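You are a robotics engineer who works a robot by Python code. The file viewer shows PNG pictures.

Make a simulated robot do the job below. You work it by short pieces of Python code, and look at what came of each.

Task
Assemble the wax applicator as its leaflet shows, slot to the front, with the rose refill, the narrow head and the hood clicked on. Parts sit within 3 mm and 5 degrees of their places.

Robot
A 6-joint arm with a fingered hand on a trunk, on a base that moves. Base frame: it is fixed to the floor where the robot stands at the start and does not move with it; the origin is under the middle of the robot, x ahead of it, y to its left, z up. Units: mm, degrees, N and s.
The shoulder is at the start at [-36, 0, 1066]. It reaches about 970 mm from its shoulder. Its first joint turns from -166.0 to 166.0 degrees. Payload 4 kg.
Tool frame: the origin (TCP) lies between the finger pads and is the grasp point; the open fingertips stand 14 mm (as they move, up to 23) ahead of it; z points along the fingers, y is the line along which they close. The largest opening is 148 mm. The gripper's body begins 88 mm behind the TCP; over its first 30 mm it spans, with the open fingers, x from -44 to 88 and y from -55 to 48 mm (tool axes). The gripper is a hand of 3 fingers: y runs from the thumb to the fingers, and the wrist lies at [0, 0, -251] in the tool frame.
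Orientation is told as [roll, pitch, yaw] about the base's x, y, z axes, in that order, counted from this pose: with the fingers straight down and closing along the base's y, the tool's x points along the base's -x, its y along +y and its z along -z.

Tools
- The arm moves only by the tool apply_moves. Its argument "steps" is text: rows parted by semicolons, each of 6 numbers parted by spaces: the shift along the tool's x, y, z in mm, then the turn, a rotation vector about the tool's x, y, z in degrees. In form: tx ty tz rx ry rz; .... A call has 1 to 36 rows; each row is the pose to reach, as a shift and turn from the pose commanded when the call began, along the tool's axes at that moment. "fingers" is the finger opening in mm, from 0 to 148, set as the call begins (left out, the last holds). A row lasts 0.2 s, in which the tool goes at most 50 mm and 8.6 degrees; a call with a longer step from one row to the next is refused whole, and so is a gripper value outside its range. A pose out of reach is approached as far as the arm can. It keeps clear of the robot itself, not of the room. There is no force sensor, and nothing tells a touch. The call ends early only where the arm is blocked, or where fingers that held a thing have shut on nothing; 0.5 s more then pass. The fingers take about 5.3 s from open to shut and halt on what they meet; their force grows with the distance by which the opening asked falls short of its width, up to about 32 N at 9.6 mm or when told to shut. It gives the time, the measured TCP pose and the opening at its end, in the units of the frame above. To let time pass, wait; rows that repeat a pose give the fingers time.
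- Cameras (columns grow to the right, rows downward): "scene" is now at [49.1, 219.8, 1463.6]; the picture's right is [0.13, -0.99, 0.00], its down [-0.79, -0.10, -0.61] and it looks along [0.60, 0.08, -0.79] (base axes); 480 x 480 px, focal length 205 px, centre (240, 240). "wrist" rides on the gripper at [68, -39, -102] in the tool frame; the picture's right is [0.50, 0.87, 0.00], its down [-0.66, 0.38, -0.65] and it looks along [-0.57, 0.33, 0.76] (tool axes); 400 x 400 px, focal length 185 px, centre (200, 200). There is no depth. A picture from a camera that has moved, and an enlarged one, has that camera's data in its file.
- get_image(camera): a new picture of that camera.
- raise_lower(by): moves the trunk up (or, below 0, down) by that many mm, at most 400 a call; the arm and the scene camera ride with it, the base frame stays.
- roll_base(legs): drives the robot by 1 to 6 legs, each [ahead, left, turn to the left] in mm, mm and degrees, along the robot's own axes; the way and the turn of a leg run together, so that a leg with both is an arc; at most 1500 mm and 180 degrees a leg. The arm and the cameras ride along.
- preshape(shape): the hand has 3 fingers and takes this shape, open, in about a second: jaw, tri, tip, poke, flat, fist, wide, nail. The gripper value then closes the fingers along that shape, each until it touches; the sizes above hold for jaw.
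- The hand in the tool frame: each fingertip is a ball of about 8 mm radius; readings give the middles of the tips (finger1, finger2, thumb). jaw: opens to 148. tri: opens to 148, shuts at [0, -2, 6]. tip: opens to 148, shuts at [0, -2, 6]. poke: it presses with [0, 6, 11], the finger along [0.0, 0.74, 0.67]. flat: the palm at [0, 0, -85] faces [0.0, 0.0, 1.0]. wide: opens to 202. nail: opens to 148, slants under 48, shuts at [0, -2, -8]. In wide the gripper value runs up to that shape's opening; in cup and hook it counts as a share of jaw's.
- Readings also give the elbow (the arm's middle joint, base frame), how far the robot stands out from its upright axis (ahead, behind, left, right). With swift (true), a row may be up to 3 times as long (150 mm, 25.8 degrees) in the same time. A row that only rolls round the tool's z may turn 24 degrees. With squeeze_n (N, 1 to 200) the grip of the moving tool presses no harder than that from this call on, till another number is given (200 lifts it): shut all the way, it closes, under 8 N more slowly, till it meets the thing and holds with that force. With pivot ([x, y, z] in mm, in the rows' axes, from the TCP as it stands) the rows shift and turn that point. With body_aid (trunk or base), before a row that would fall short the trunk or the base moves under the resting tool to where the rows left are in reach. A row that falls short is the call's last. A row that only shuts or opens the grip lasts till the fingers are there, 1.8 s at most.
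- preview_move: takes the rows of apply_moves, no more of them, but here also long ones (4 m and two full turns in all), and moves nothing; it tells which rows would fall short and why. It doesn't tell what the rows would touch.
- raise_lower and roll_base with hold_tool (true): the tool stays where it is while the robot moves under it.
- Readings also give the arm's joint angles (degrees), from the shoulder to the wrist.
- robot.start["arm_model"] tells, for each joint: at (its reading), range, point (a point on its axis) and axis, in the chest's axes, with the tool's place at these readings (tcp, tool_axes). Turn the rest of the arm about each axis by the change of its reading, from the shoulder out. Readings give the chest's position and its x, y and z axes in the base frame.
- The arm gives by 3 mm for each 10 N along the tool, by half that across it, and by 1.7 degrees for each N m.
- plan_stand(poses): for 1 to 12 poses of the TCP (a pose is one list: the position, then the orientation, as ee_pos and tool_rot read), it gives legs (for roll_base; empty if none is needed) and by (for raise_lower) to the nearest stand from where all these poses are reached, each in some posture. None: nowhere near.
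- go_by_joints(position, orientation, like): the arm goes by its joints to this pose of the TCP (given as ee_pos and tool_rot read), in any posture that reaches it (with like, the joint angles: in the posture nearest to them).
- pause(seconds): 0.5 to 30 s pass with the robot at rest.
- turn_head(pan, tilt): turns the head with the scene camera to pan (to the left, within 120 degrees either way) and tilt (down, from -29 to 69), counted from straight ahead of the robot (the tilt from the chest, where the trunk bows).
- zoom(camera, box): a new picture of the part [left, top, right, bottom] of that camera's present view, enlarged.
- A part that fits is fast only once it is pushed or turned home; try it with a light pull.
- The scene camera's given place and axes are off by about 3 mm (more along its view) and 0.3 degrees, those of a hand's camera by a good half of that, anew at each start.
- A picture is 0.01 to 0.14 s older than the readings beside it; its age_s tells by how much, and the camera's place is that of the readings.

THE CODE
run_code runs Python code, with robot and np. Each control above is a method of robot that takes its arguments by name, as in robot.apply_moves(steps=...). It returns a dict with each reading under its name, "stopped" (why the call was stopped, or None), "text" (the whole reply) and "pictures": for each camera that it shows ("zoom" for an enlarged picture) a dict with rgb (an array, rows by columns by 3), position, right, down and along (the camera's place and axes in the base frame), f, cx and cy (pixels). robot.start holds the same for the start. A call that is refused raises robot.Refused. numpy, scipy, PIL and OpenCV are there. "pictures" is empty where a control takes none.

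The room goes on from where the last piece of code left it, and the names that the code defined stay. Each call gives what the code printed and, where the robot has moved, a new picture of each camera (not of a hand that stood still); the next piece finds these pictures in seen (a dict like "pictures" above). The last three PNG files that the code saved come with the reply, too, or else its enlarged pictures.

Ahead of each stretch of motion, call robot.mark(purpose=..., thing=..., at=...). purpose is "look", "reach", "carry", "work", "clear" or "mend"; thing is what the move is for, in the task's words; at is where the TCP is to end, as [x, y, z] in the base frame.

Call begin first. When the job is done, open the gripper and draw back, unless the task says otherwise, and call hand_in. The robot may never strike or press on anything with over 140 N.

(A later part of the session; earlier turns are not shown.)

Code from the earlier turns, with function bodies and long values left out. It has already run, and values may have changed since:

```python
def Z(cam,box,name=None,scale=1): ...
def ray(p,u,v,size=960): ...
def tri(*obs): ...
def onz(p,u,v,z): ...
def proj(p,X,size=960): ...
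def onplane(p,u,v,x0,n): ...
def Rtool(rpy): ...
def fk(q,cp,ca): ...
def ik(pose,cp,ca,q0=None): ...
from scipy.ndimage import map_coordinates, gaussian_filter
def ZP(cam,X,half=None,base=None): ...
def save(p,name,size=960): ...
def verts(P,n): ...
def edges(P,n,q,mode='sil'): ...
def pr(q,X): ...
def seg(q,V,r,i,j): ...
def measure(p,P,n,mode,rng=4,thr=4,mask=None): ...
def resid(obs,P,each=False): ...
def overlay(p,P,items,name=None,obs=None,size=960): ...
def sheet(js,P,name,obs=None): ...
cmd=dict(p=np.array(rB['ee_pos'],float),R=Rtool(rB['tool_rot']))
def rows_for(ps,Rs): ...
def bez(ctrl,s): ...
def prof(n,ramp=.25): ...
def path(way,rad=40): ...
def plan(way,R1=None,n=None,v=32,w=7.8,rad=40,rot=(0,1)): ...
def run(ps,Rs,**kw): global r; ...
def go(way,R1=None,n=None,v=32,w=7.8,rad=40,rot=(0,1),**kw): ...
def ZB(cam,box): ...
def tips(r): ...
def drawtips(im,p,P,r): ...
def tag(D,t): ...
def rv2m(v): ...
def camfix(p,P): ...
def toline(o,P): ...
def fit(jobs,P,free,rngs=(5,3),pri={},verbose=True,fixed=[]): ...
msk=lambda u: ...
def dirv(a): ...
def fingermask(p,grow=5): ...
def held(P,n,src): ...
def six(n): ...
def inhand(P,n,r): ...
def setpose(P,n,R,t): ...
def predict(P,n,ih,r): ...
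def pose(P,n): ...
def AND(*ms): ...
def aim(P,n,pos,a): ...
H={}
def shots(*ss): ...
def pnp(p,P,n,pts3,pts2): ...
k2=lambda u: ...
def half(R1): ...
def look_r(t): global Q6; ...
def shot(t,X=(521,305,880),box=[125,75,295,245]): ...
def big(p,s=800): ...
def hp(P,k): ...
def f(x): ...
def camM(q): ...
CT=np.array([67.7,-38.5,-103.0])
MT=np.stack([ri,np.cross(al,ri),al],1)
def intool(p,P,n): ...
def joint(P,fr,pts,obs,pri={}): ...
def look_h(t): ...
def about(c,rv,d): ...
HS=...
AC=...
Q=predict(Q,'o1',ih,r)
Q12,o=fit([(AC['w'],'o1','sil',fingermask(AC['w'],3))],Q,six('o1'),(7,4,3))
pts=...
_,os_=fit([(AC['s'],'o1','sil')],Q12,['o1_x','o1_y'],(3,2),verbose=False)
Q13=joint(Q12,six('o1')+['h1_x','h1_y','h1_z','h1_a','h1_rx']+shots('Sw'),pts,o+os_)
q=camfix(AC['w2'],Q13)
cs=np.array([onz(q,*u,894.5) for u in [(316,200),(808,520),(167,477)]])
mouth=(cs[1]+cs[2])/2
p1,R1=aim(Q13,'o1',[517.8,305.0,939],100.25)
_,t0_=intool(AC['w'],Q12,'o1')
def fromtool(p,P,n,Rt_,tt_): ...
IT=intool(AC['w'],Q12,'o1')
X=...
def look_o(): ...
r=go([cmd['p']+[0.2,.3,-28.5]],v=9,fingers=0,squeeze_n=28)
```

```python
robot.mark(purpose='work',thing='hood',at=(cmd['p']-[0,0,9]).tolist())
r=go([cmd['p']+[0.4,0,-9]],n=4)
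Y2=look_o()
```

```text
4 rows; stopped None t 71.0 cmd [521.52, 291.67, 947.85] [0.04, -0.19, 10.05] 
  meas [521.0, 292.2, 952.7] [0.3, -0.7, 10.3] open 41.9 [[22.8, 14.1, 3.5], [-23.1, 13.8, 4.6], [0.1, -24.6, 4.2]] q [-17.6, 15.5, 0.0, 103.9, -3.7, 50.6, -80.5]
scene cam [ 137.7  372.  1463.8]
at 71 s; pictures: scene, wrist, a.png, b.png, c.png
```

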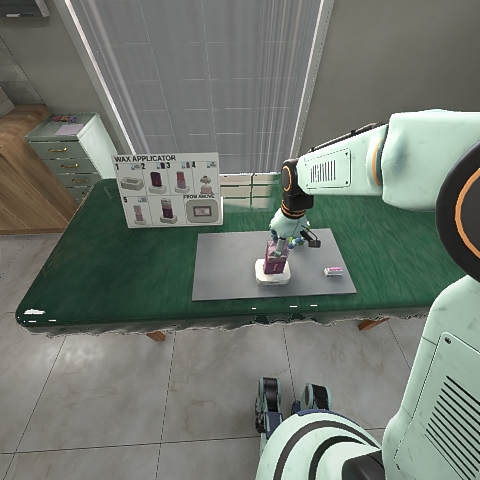

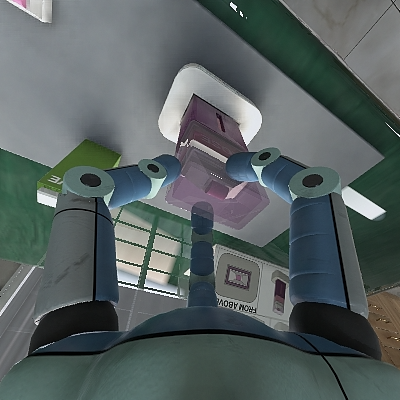

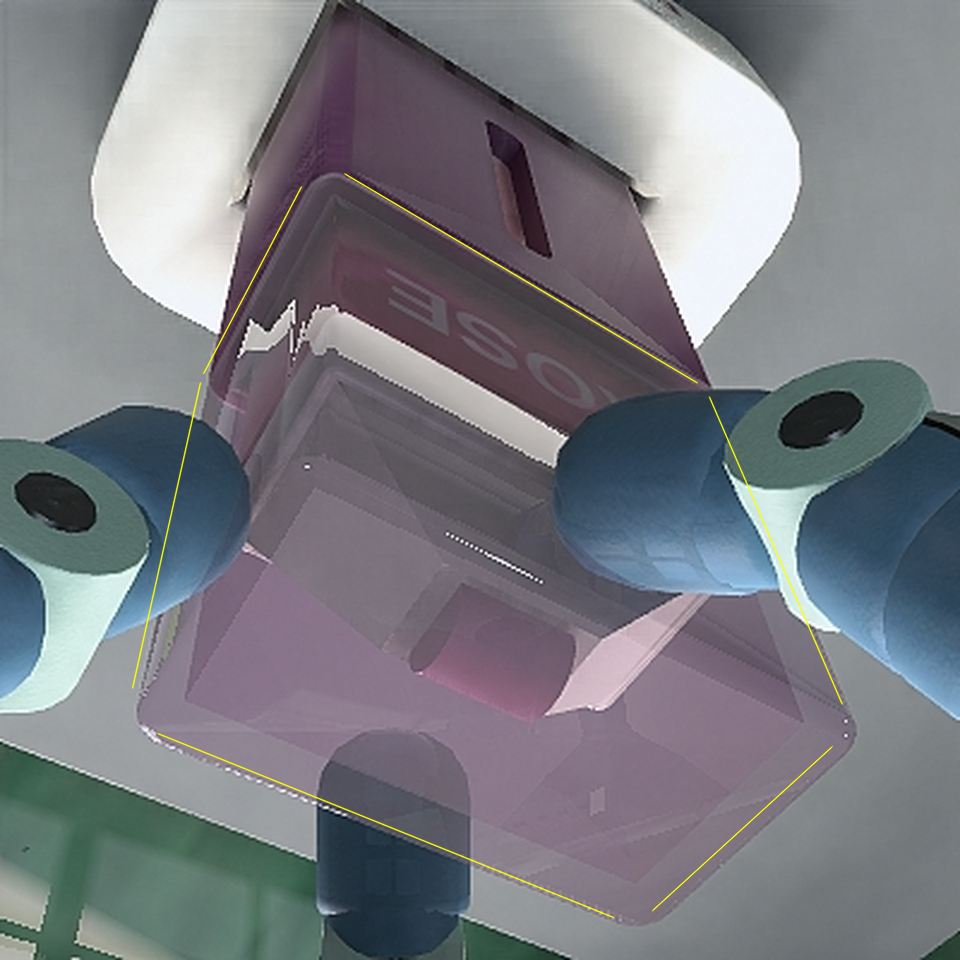

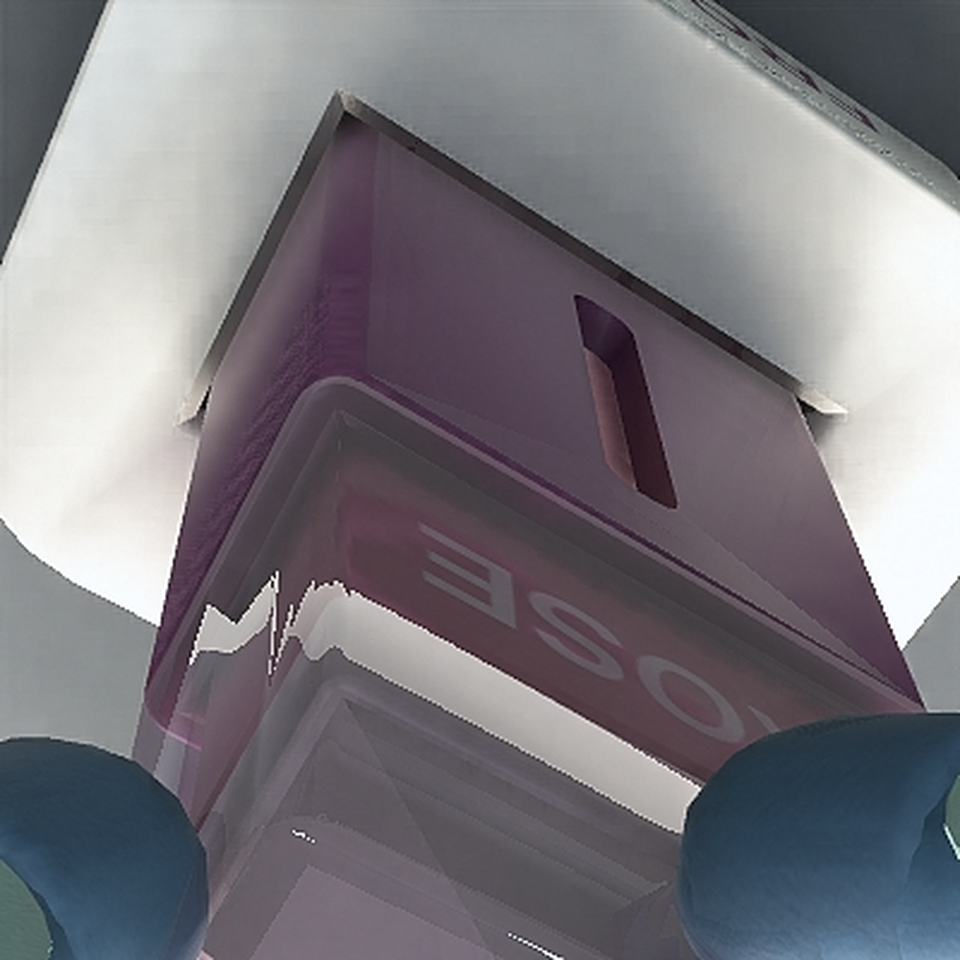

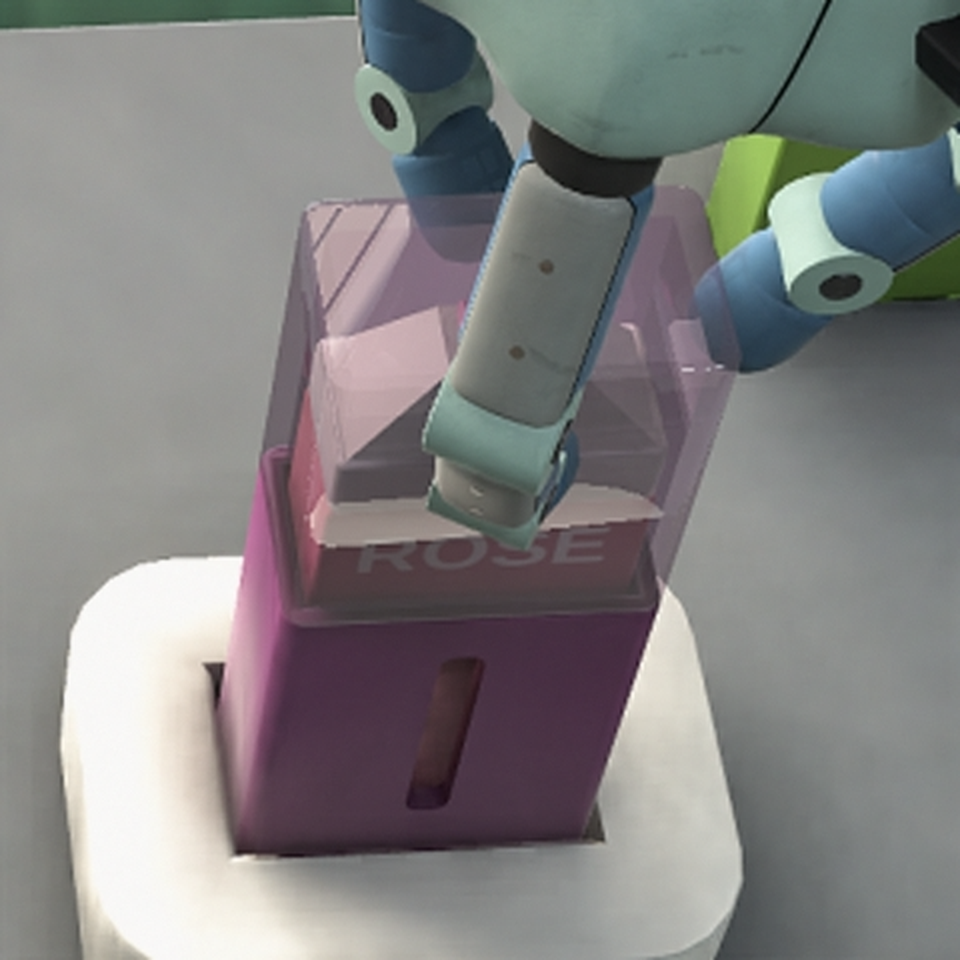

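```python
def hoodgap(Y,pk,hpts,mc):
    Qo=fromtool(Y['w'],Q13,'o1',*intool(AC['w'],Q12,'o1'))
    # hood top corners (inner ceiling corners seen through the top) as reference from AC
    qa=camfix(AC['w'],Q12);R,t=pose(Q12,'o1')
    ref=[R.T@(onplane(qa,*u,t+R[:,2]*71,R[:,2])-t) for u in [(180,685),(793,712),(630,875)]]
    pts=[(Y['w'],'o1',X,u) for X,u in zip(ref,hpts)]
    Qo=joint(Qo,['o1_x','o1_y','o1_z','o1_a'],pts,[])
    Qo,o=fit([(Y['w'],'o1','silnb',AND(fingermask(Y['w'],3),lambda u:u[:,1]>380))],Qo,['o1_x','o1_y','o1_z','o1_a'],(3,2))
    q=camfix(Y['w2'],Qo)
    for z in (812,814,816):
        cs=np.array([onz(q,*u,z) for u in pk]);print(z,(cs[1]+cs[2])/2,np.linalg.norm(cs[1]-cs[2]).round(2))
    print('mouth corner',onz(q,*mc,894.5),np.array(ref))
    return Qo
Qo=hoodgap(Y2,[(339,88),(848,414),(176,426)],[(185,697),(805,722),(637,885)],(342,407))
q=camfix(AC['w2'],Q13);cs=np.array([onz(q,*u,814) for u in [(795,271),(150,273)]]);print('ref',cs.mean(0),np.linalg.norm(cs[0]-cs[1]),onz(q,316,200,894.5))
z1=ZB('wrist',[170,108,220,158]);save(z1,'a.png')
z2=ZB('scene',[262,246,290,274]);save(z2,'b.png')
z3=ZB('scene',[152,190,184,226]);save(z3,'c.png')
```

```text
{'o1_x': 518.96, 'o1_y': 305.56, 'o1_z': 892.68, 'o1_a': 100.33}
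[-0.1 -0.4 -0.6  0.1  0.8  0.3]
n 8 med 0.31 n>1px 0
o1_x=519.02±0.09, o1_y=305.91±0.10, o1_z=892.17±0.12, o1_a=99.77±0.18
812 [519.7 307.5 812. ] 82.06
814 [519.2 306.9 814. ] 81.39
816 [518.7 306.4 816. ] 80.72
mouth corner [508.6 274.5 894.5] [[-28.4 -12.5  71. ]
 [ 26.5  14.9  71. ]
 [ 27.2 -12.7  71. ]]
ref [518.  306.5 814. ] 82.14700551859201 [508.4 274.9 894.5]
at 71 s; pictures: a.png, b.png, c.png
```

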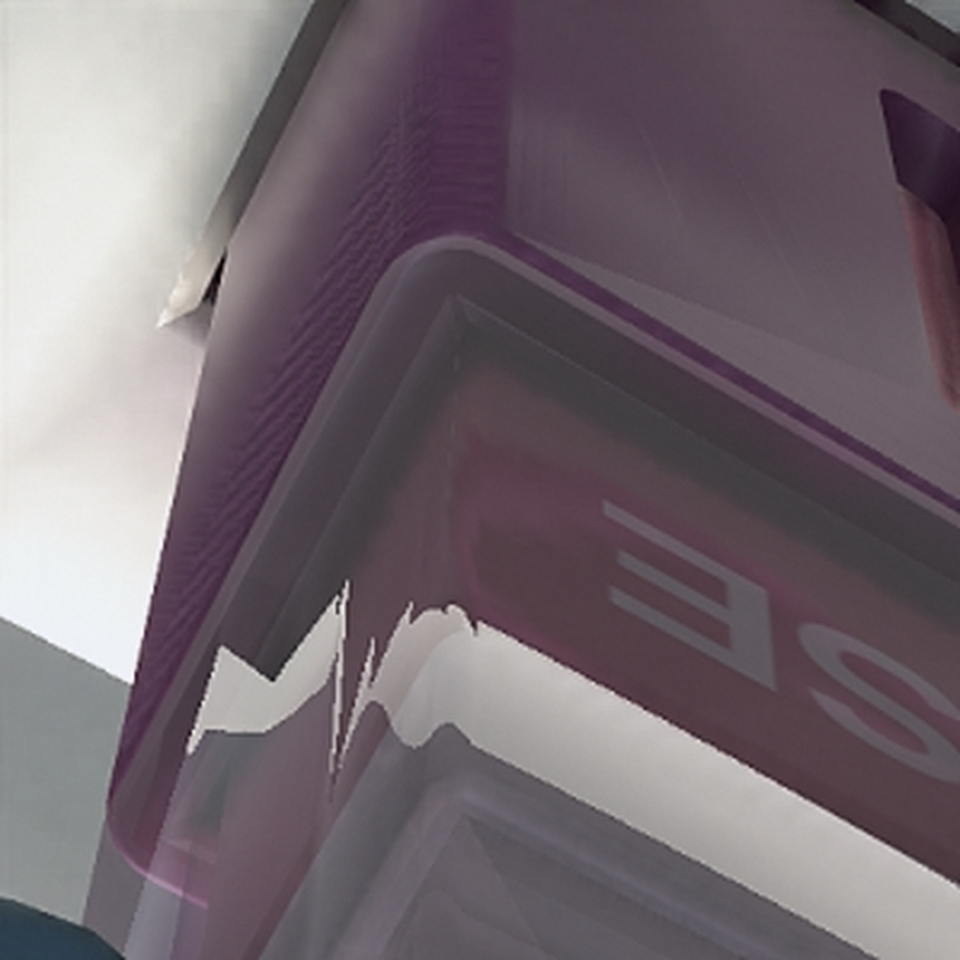

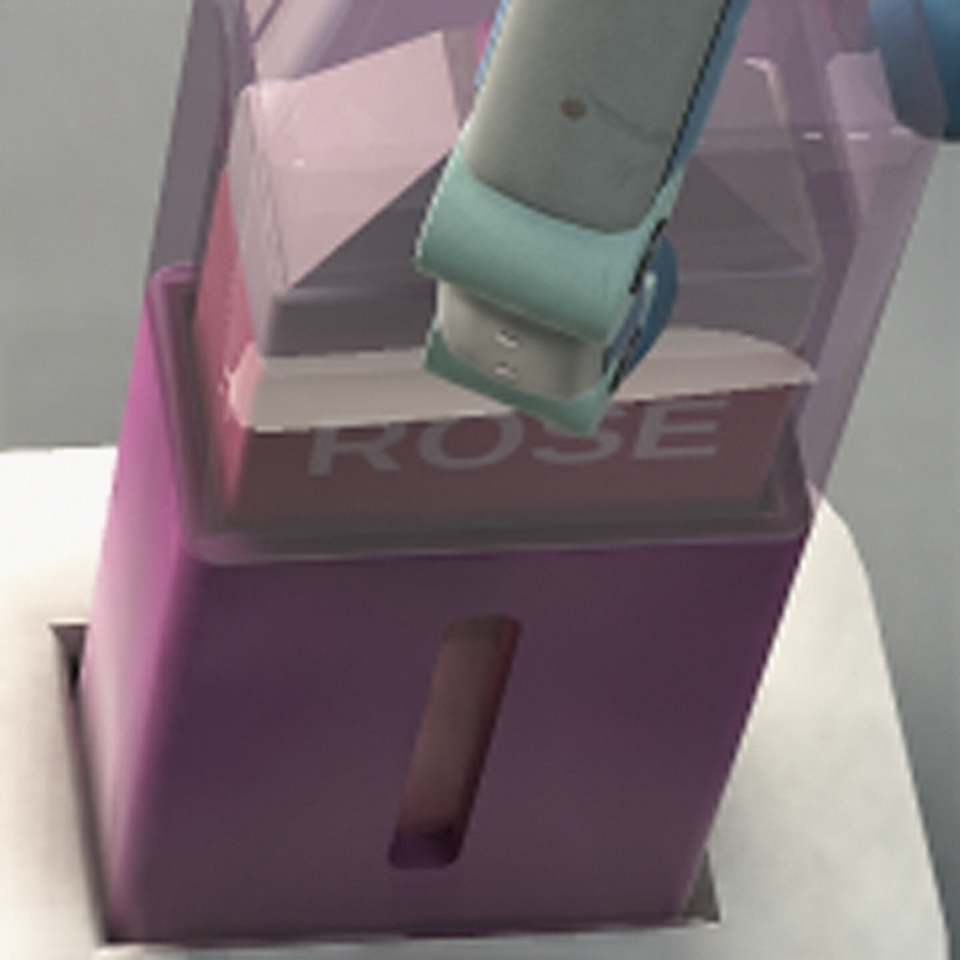

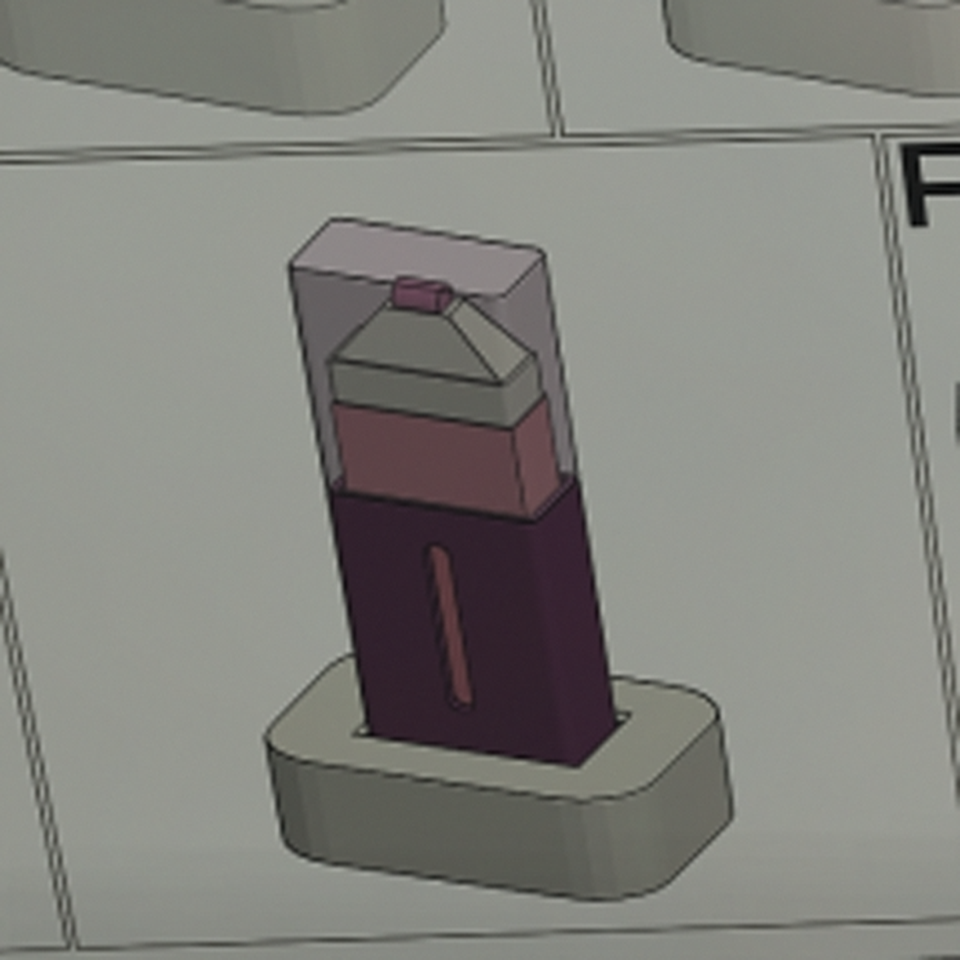

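```python
robot.mark(purpose='work',thing='hood',at=(cmd['p']+[0,0,11]).tolist())
r=go([cmd['p']+[-.3,0,11]],n=4,fingers=0,squeeze_n=18)
Y3=look_o()
```

```text
4 rows; stopped None t 72.3 cmd [521.22, 291.67, 958.85] [0.04, -0.19, 10.05] 
  meas [521.6, 293.7, 958.3] [0.2, -0.6, 10.1] open 41.2 [[24.4, 13.2, 5.6], [-23.1, 13.8, 4.6], [0.5, -24.8, 5.6]] q [-17.7, 15.0, 0.0, 103.7, -3.7, 51.4, -80.3]
scene cam [ 138.6  372.6 1463.6]
at 72 s; pictures: scene, wrist, a.png, b.png, c.png
```

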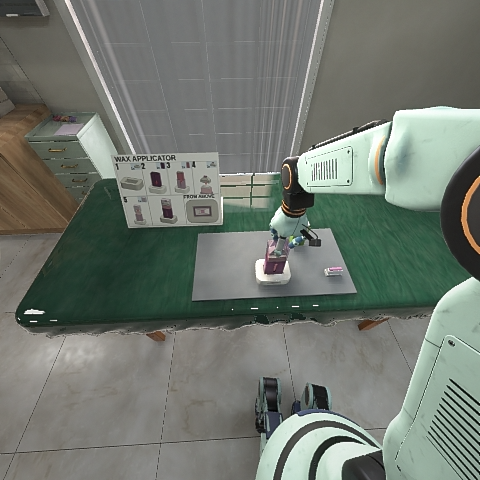

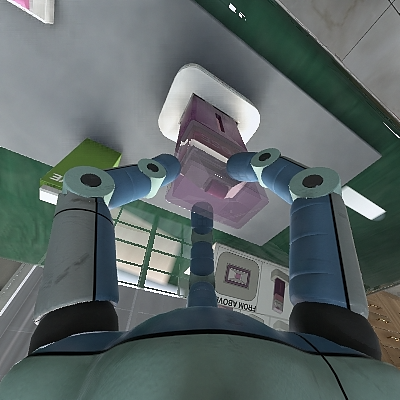

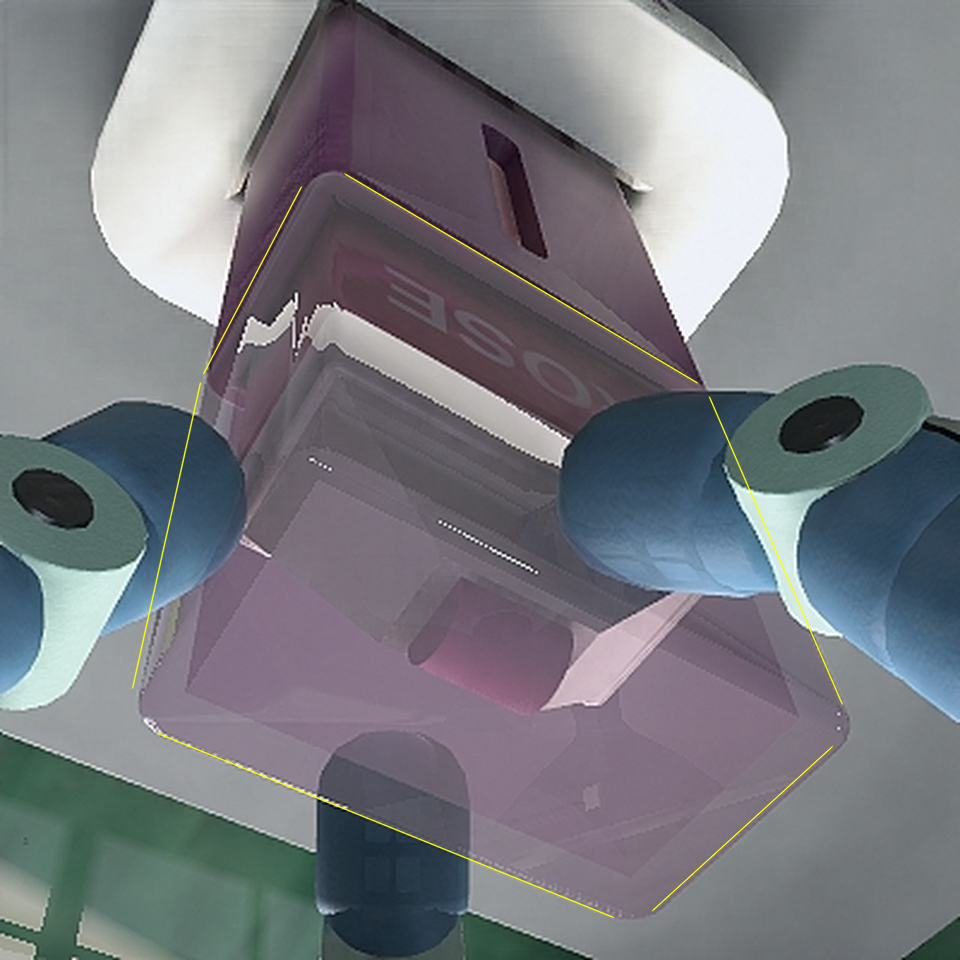

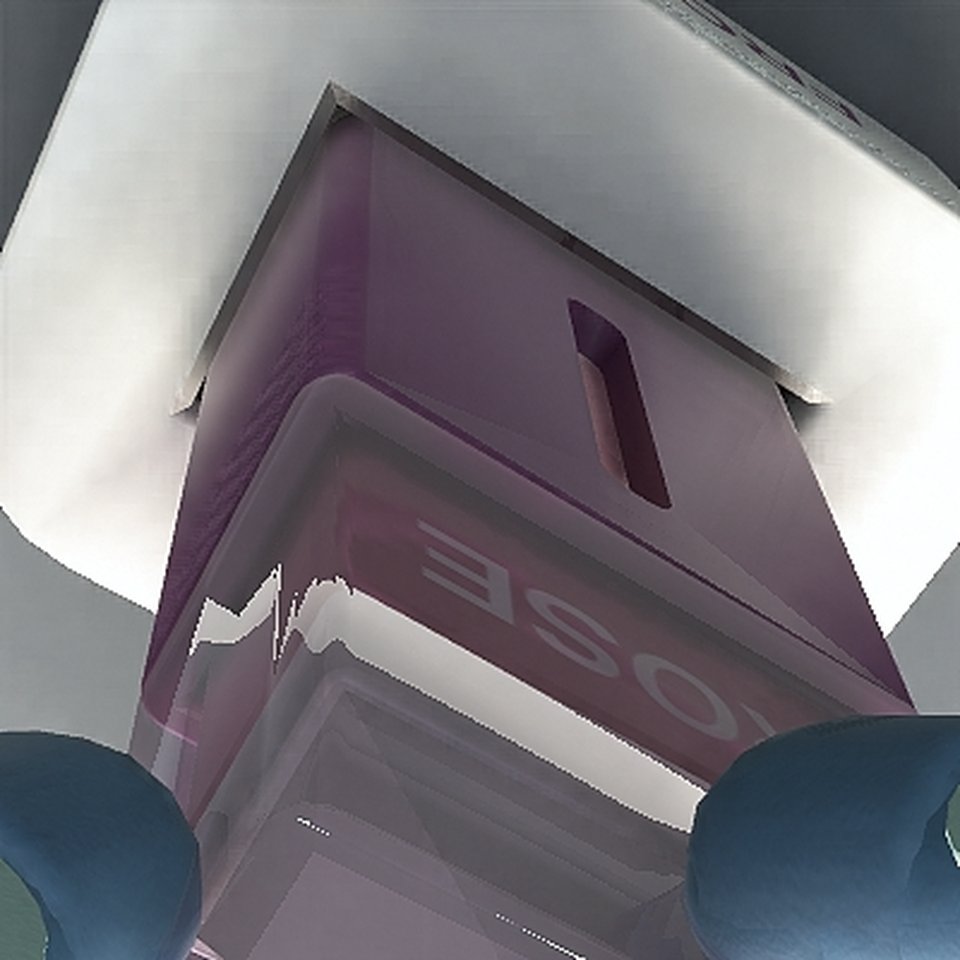

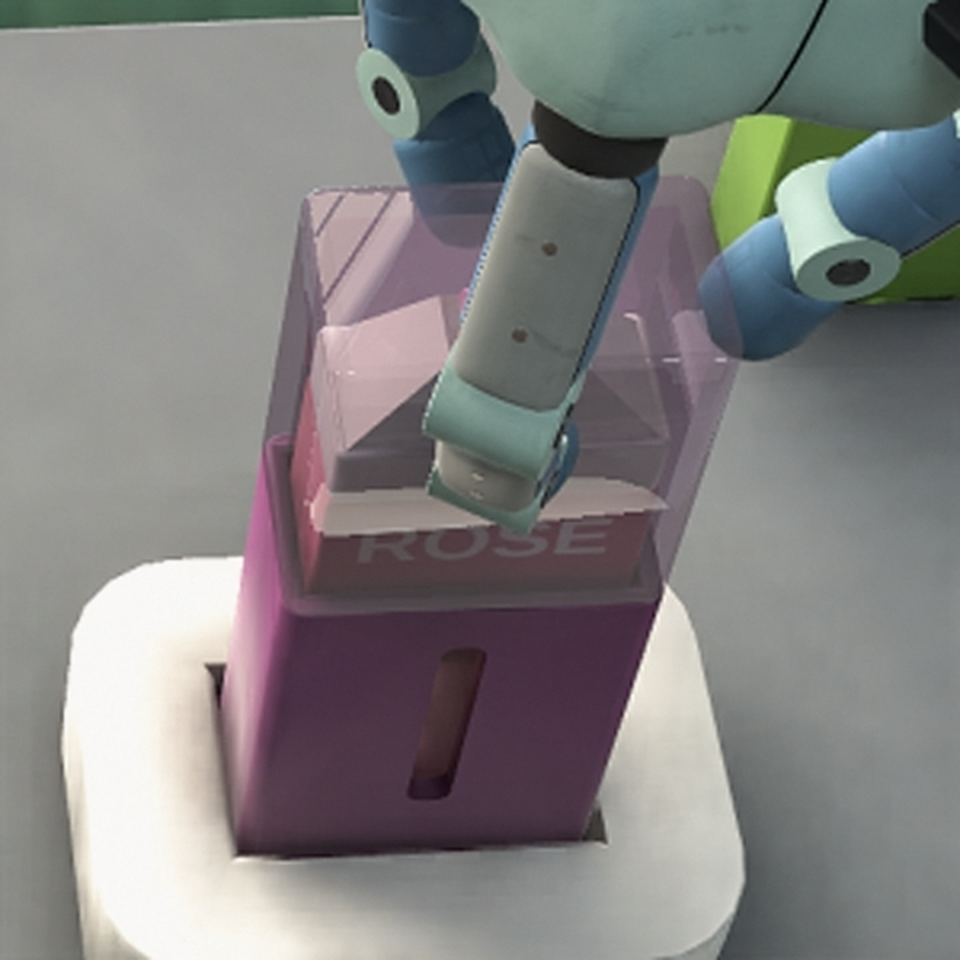

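```python
robot.mark(purpose='work',thing='hood',at=(cmd['p']-[0,0,5]).tolist())
r=go([cmd['p']+[0,0,-5]],n=2)
robot.mark(purpose='clear',thing='hood',at=[490,225,1060])
r=run([cmd['p']],[cmd['R']],fingers=80)
if r['opening']>60:
    r=go([cmd['p']+[0,0,85],[490,225,1060]],rad=40,fingers=110)
FZ={'s':ZB('scene',[244,230,304,290]),'s2':ZB('scene',[190,180,360,350]),'w':ZP('wrist',np.array([519,305,890]),half=55)};tag(FZ,'FF')
Qf=dict(Q13);Qf.update(o1_x=518.5,o1_y=305.8,o1_z=893,o1_a=100.3,o1_rx=0,o1_ry=0)
Qf,o=fit([(FZ['s'],'o1','silnb'),(FZ['w'],'o1','silnb',fingermask(FZ['w']))],Qf,six('o1'),(5,3))
save(FZ['s'],'a.png');overlay(FZ['s2'],Qf,[('ol','silv')],'b.png');save(FZ['w'],'c.png')
# slot foot over the base: now against when the sleeve was first seated
for p in (H['s2'],FZ['s']):
    q=camfix(p,Qf);c=np.array([519,305.5,0])-18*dirv(10.5);zs=np.arange(808,900,.5)
    uv=pr(q,c+np.outer(zs,[0,0,1]));g=map_coordinates(p['rgb'].astype(float).sum(2),[uv[:,1]-.5,uv[:,0]-.5],order=1);d=np.abs(np.gradient(g))
    print([float(zs[i]) for i in range(1,len(zs)-1) if d[i]>4 and d[i]>=d[i-1] and d[i]>d[i+1]])
```

```text
2 rows; stopped None t 73.1 cmd [521.22, 291.67, 953.85] [0.04, -0.19, 10.05] 
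  meas [521.4, 292.1, 953.8] [0.2, -0.7, 10.2] open 41.2 [[24.4, 13.2, 5.6], [-23.1, 13.8, 4.6], [0.5, -24.8, 5.6]] q [-17.7, 15.4, 0.0, 103.8, -3.7, 50.9, -80.4]
1 rows; stopped None t 74.3 cmd [521.22, 291.67, 953.85] [0.04, -0.19, 10.05] 
  meas [521.3, 292.3, 953.8] [0.2, -0.6, 10.1] open 79.6 [[40.8, 24.3, 5.5], [-42.4, 24.2, 6.0], [-0.2, -48.0, 5.2]] q [-17.6, 15.4, 0.0, 103.8, -3.7, 50.9, -80.4]
6 rows; stopped None t 75.9 cmd [490.0, 225.0, 1060.0] [0.04, -0.19, 10.05] 
  meas [489.5, 225.4, 1060.6] [0.3, -0.7, 10.1] open 108.1 [[54.6, 29.8, 6.2], [-54.9, 30.7, 5.8], [0.0, -63.3, 6.0]] q [-10.3, 1.6, 0.0, 104.2, -1.6, 63.9, -89.1]
n 16 med 0.24 n>1px 2
o1_x=519.94±0.19, o1_y=305.36±0.14, o1_z=892.12±0.12, o1_a=99.70±0.23, o1_rx=0.25±0.16, o1_ry=-0.41±0.22
[809.5, 812.0, 813.5, 814.5, 817.0, 820.5, 825.5, 830.5, 835.0, 880.0, 892.5, 895.5, 897.5, 899.0]
[809.5, 814.5, 817.0, 820.5, 825.0, 827.0, 838.5, 840.5, 842.0, 873.5, 875.5, 881.0, 893.0, 897.5, 899.0]
at 76 s; pictures: scene, wrist, a.png, b.png, c.png
```

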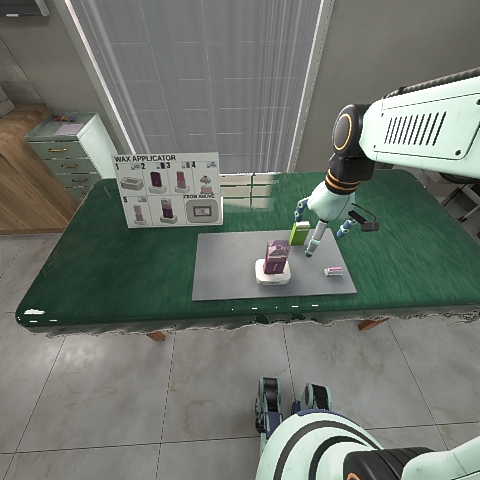

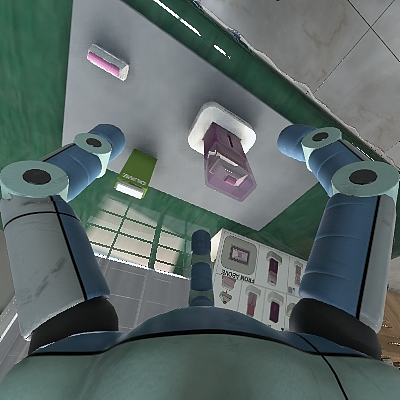

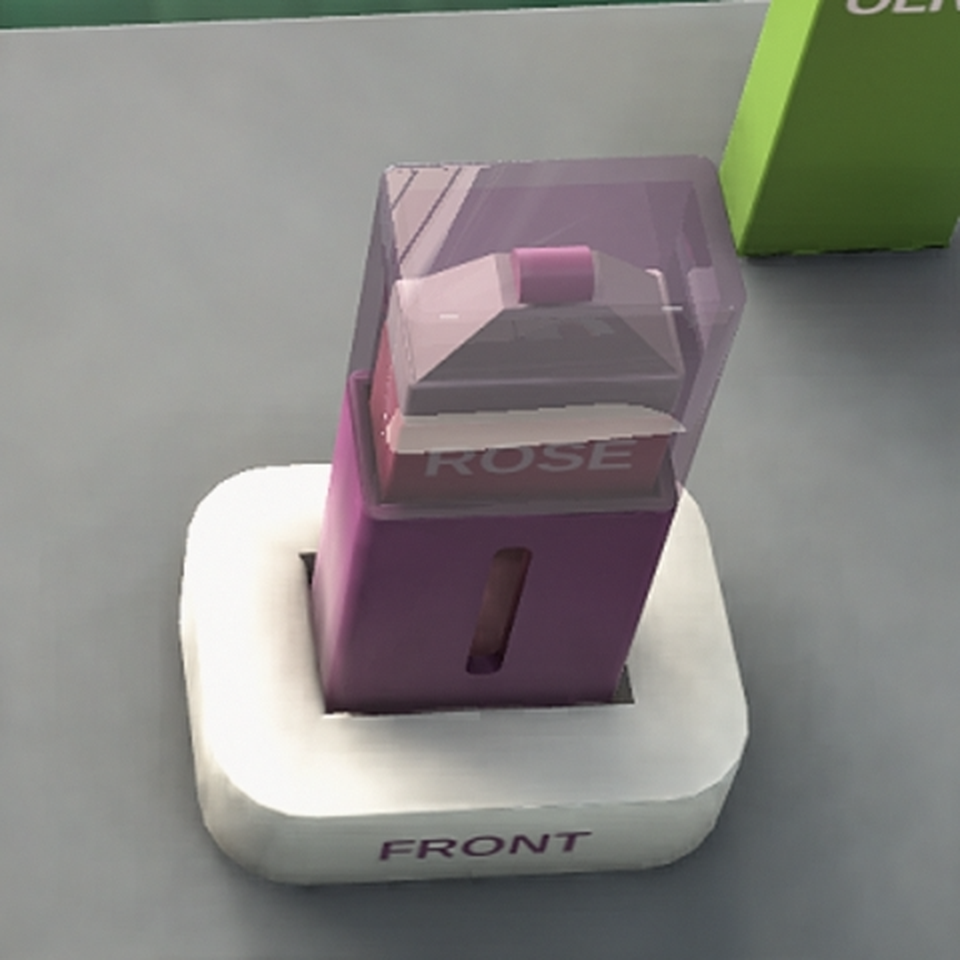

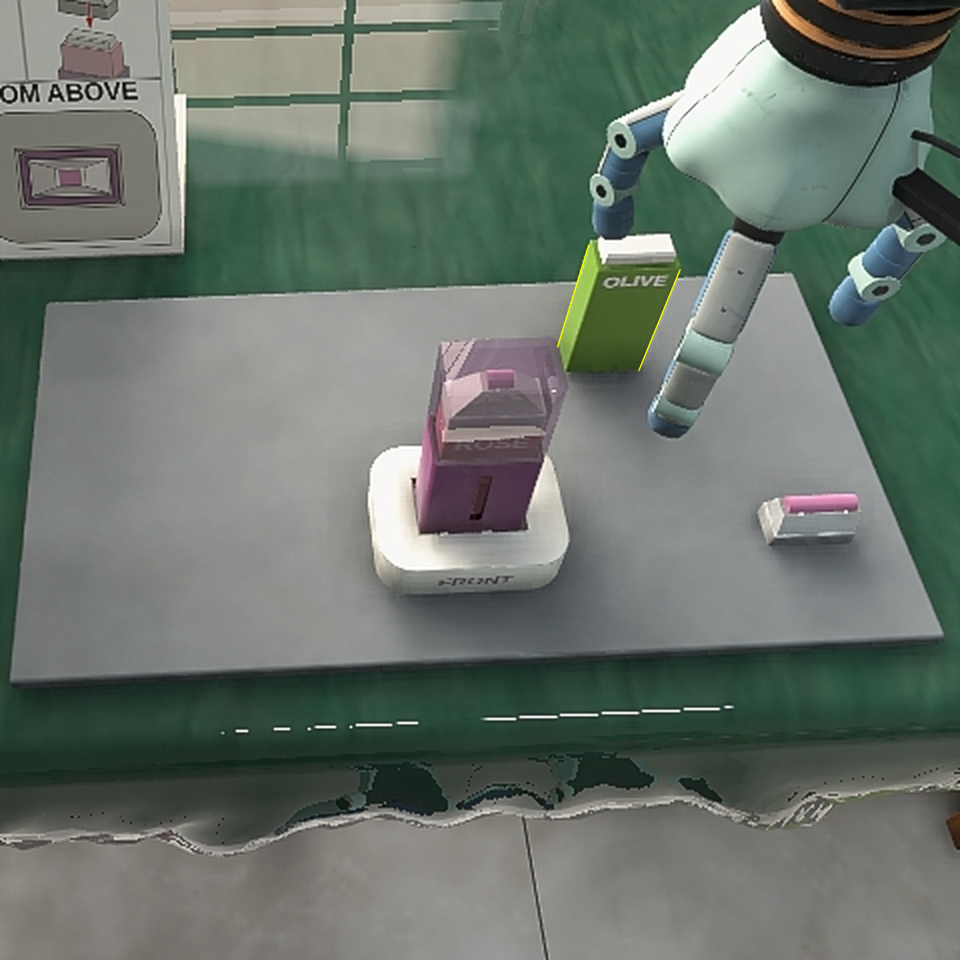

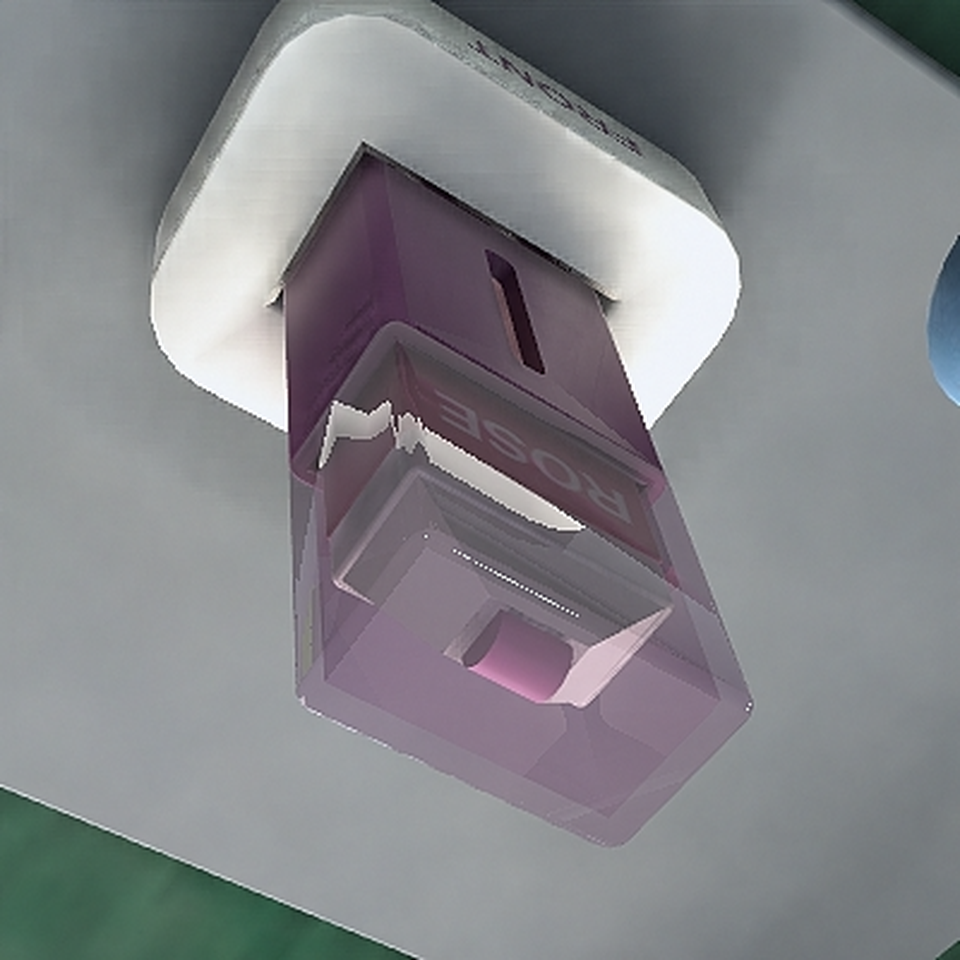

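Request:
hand_in()

```text
Handed in.
```

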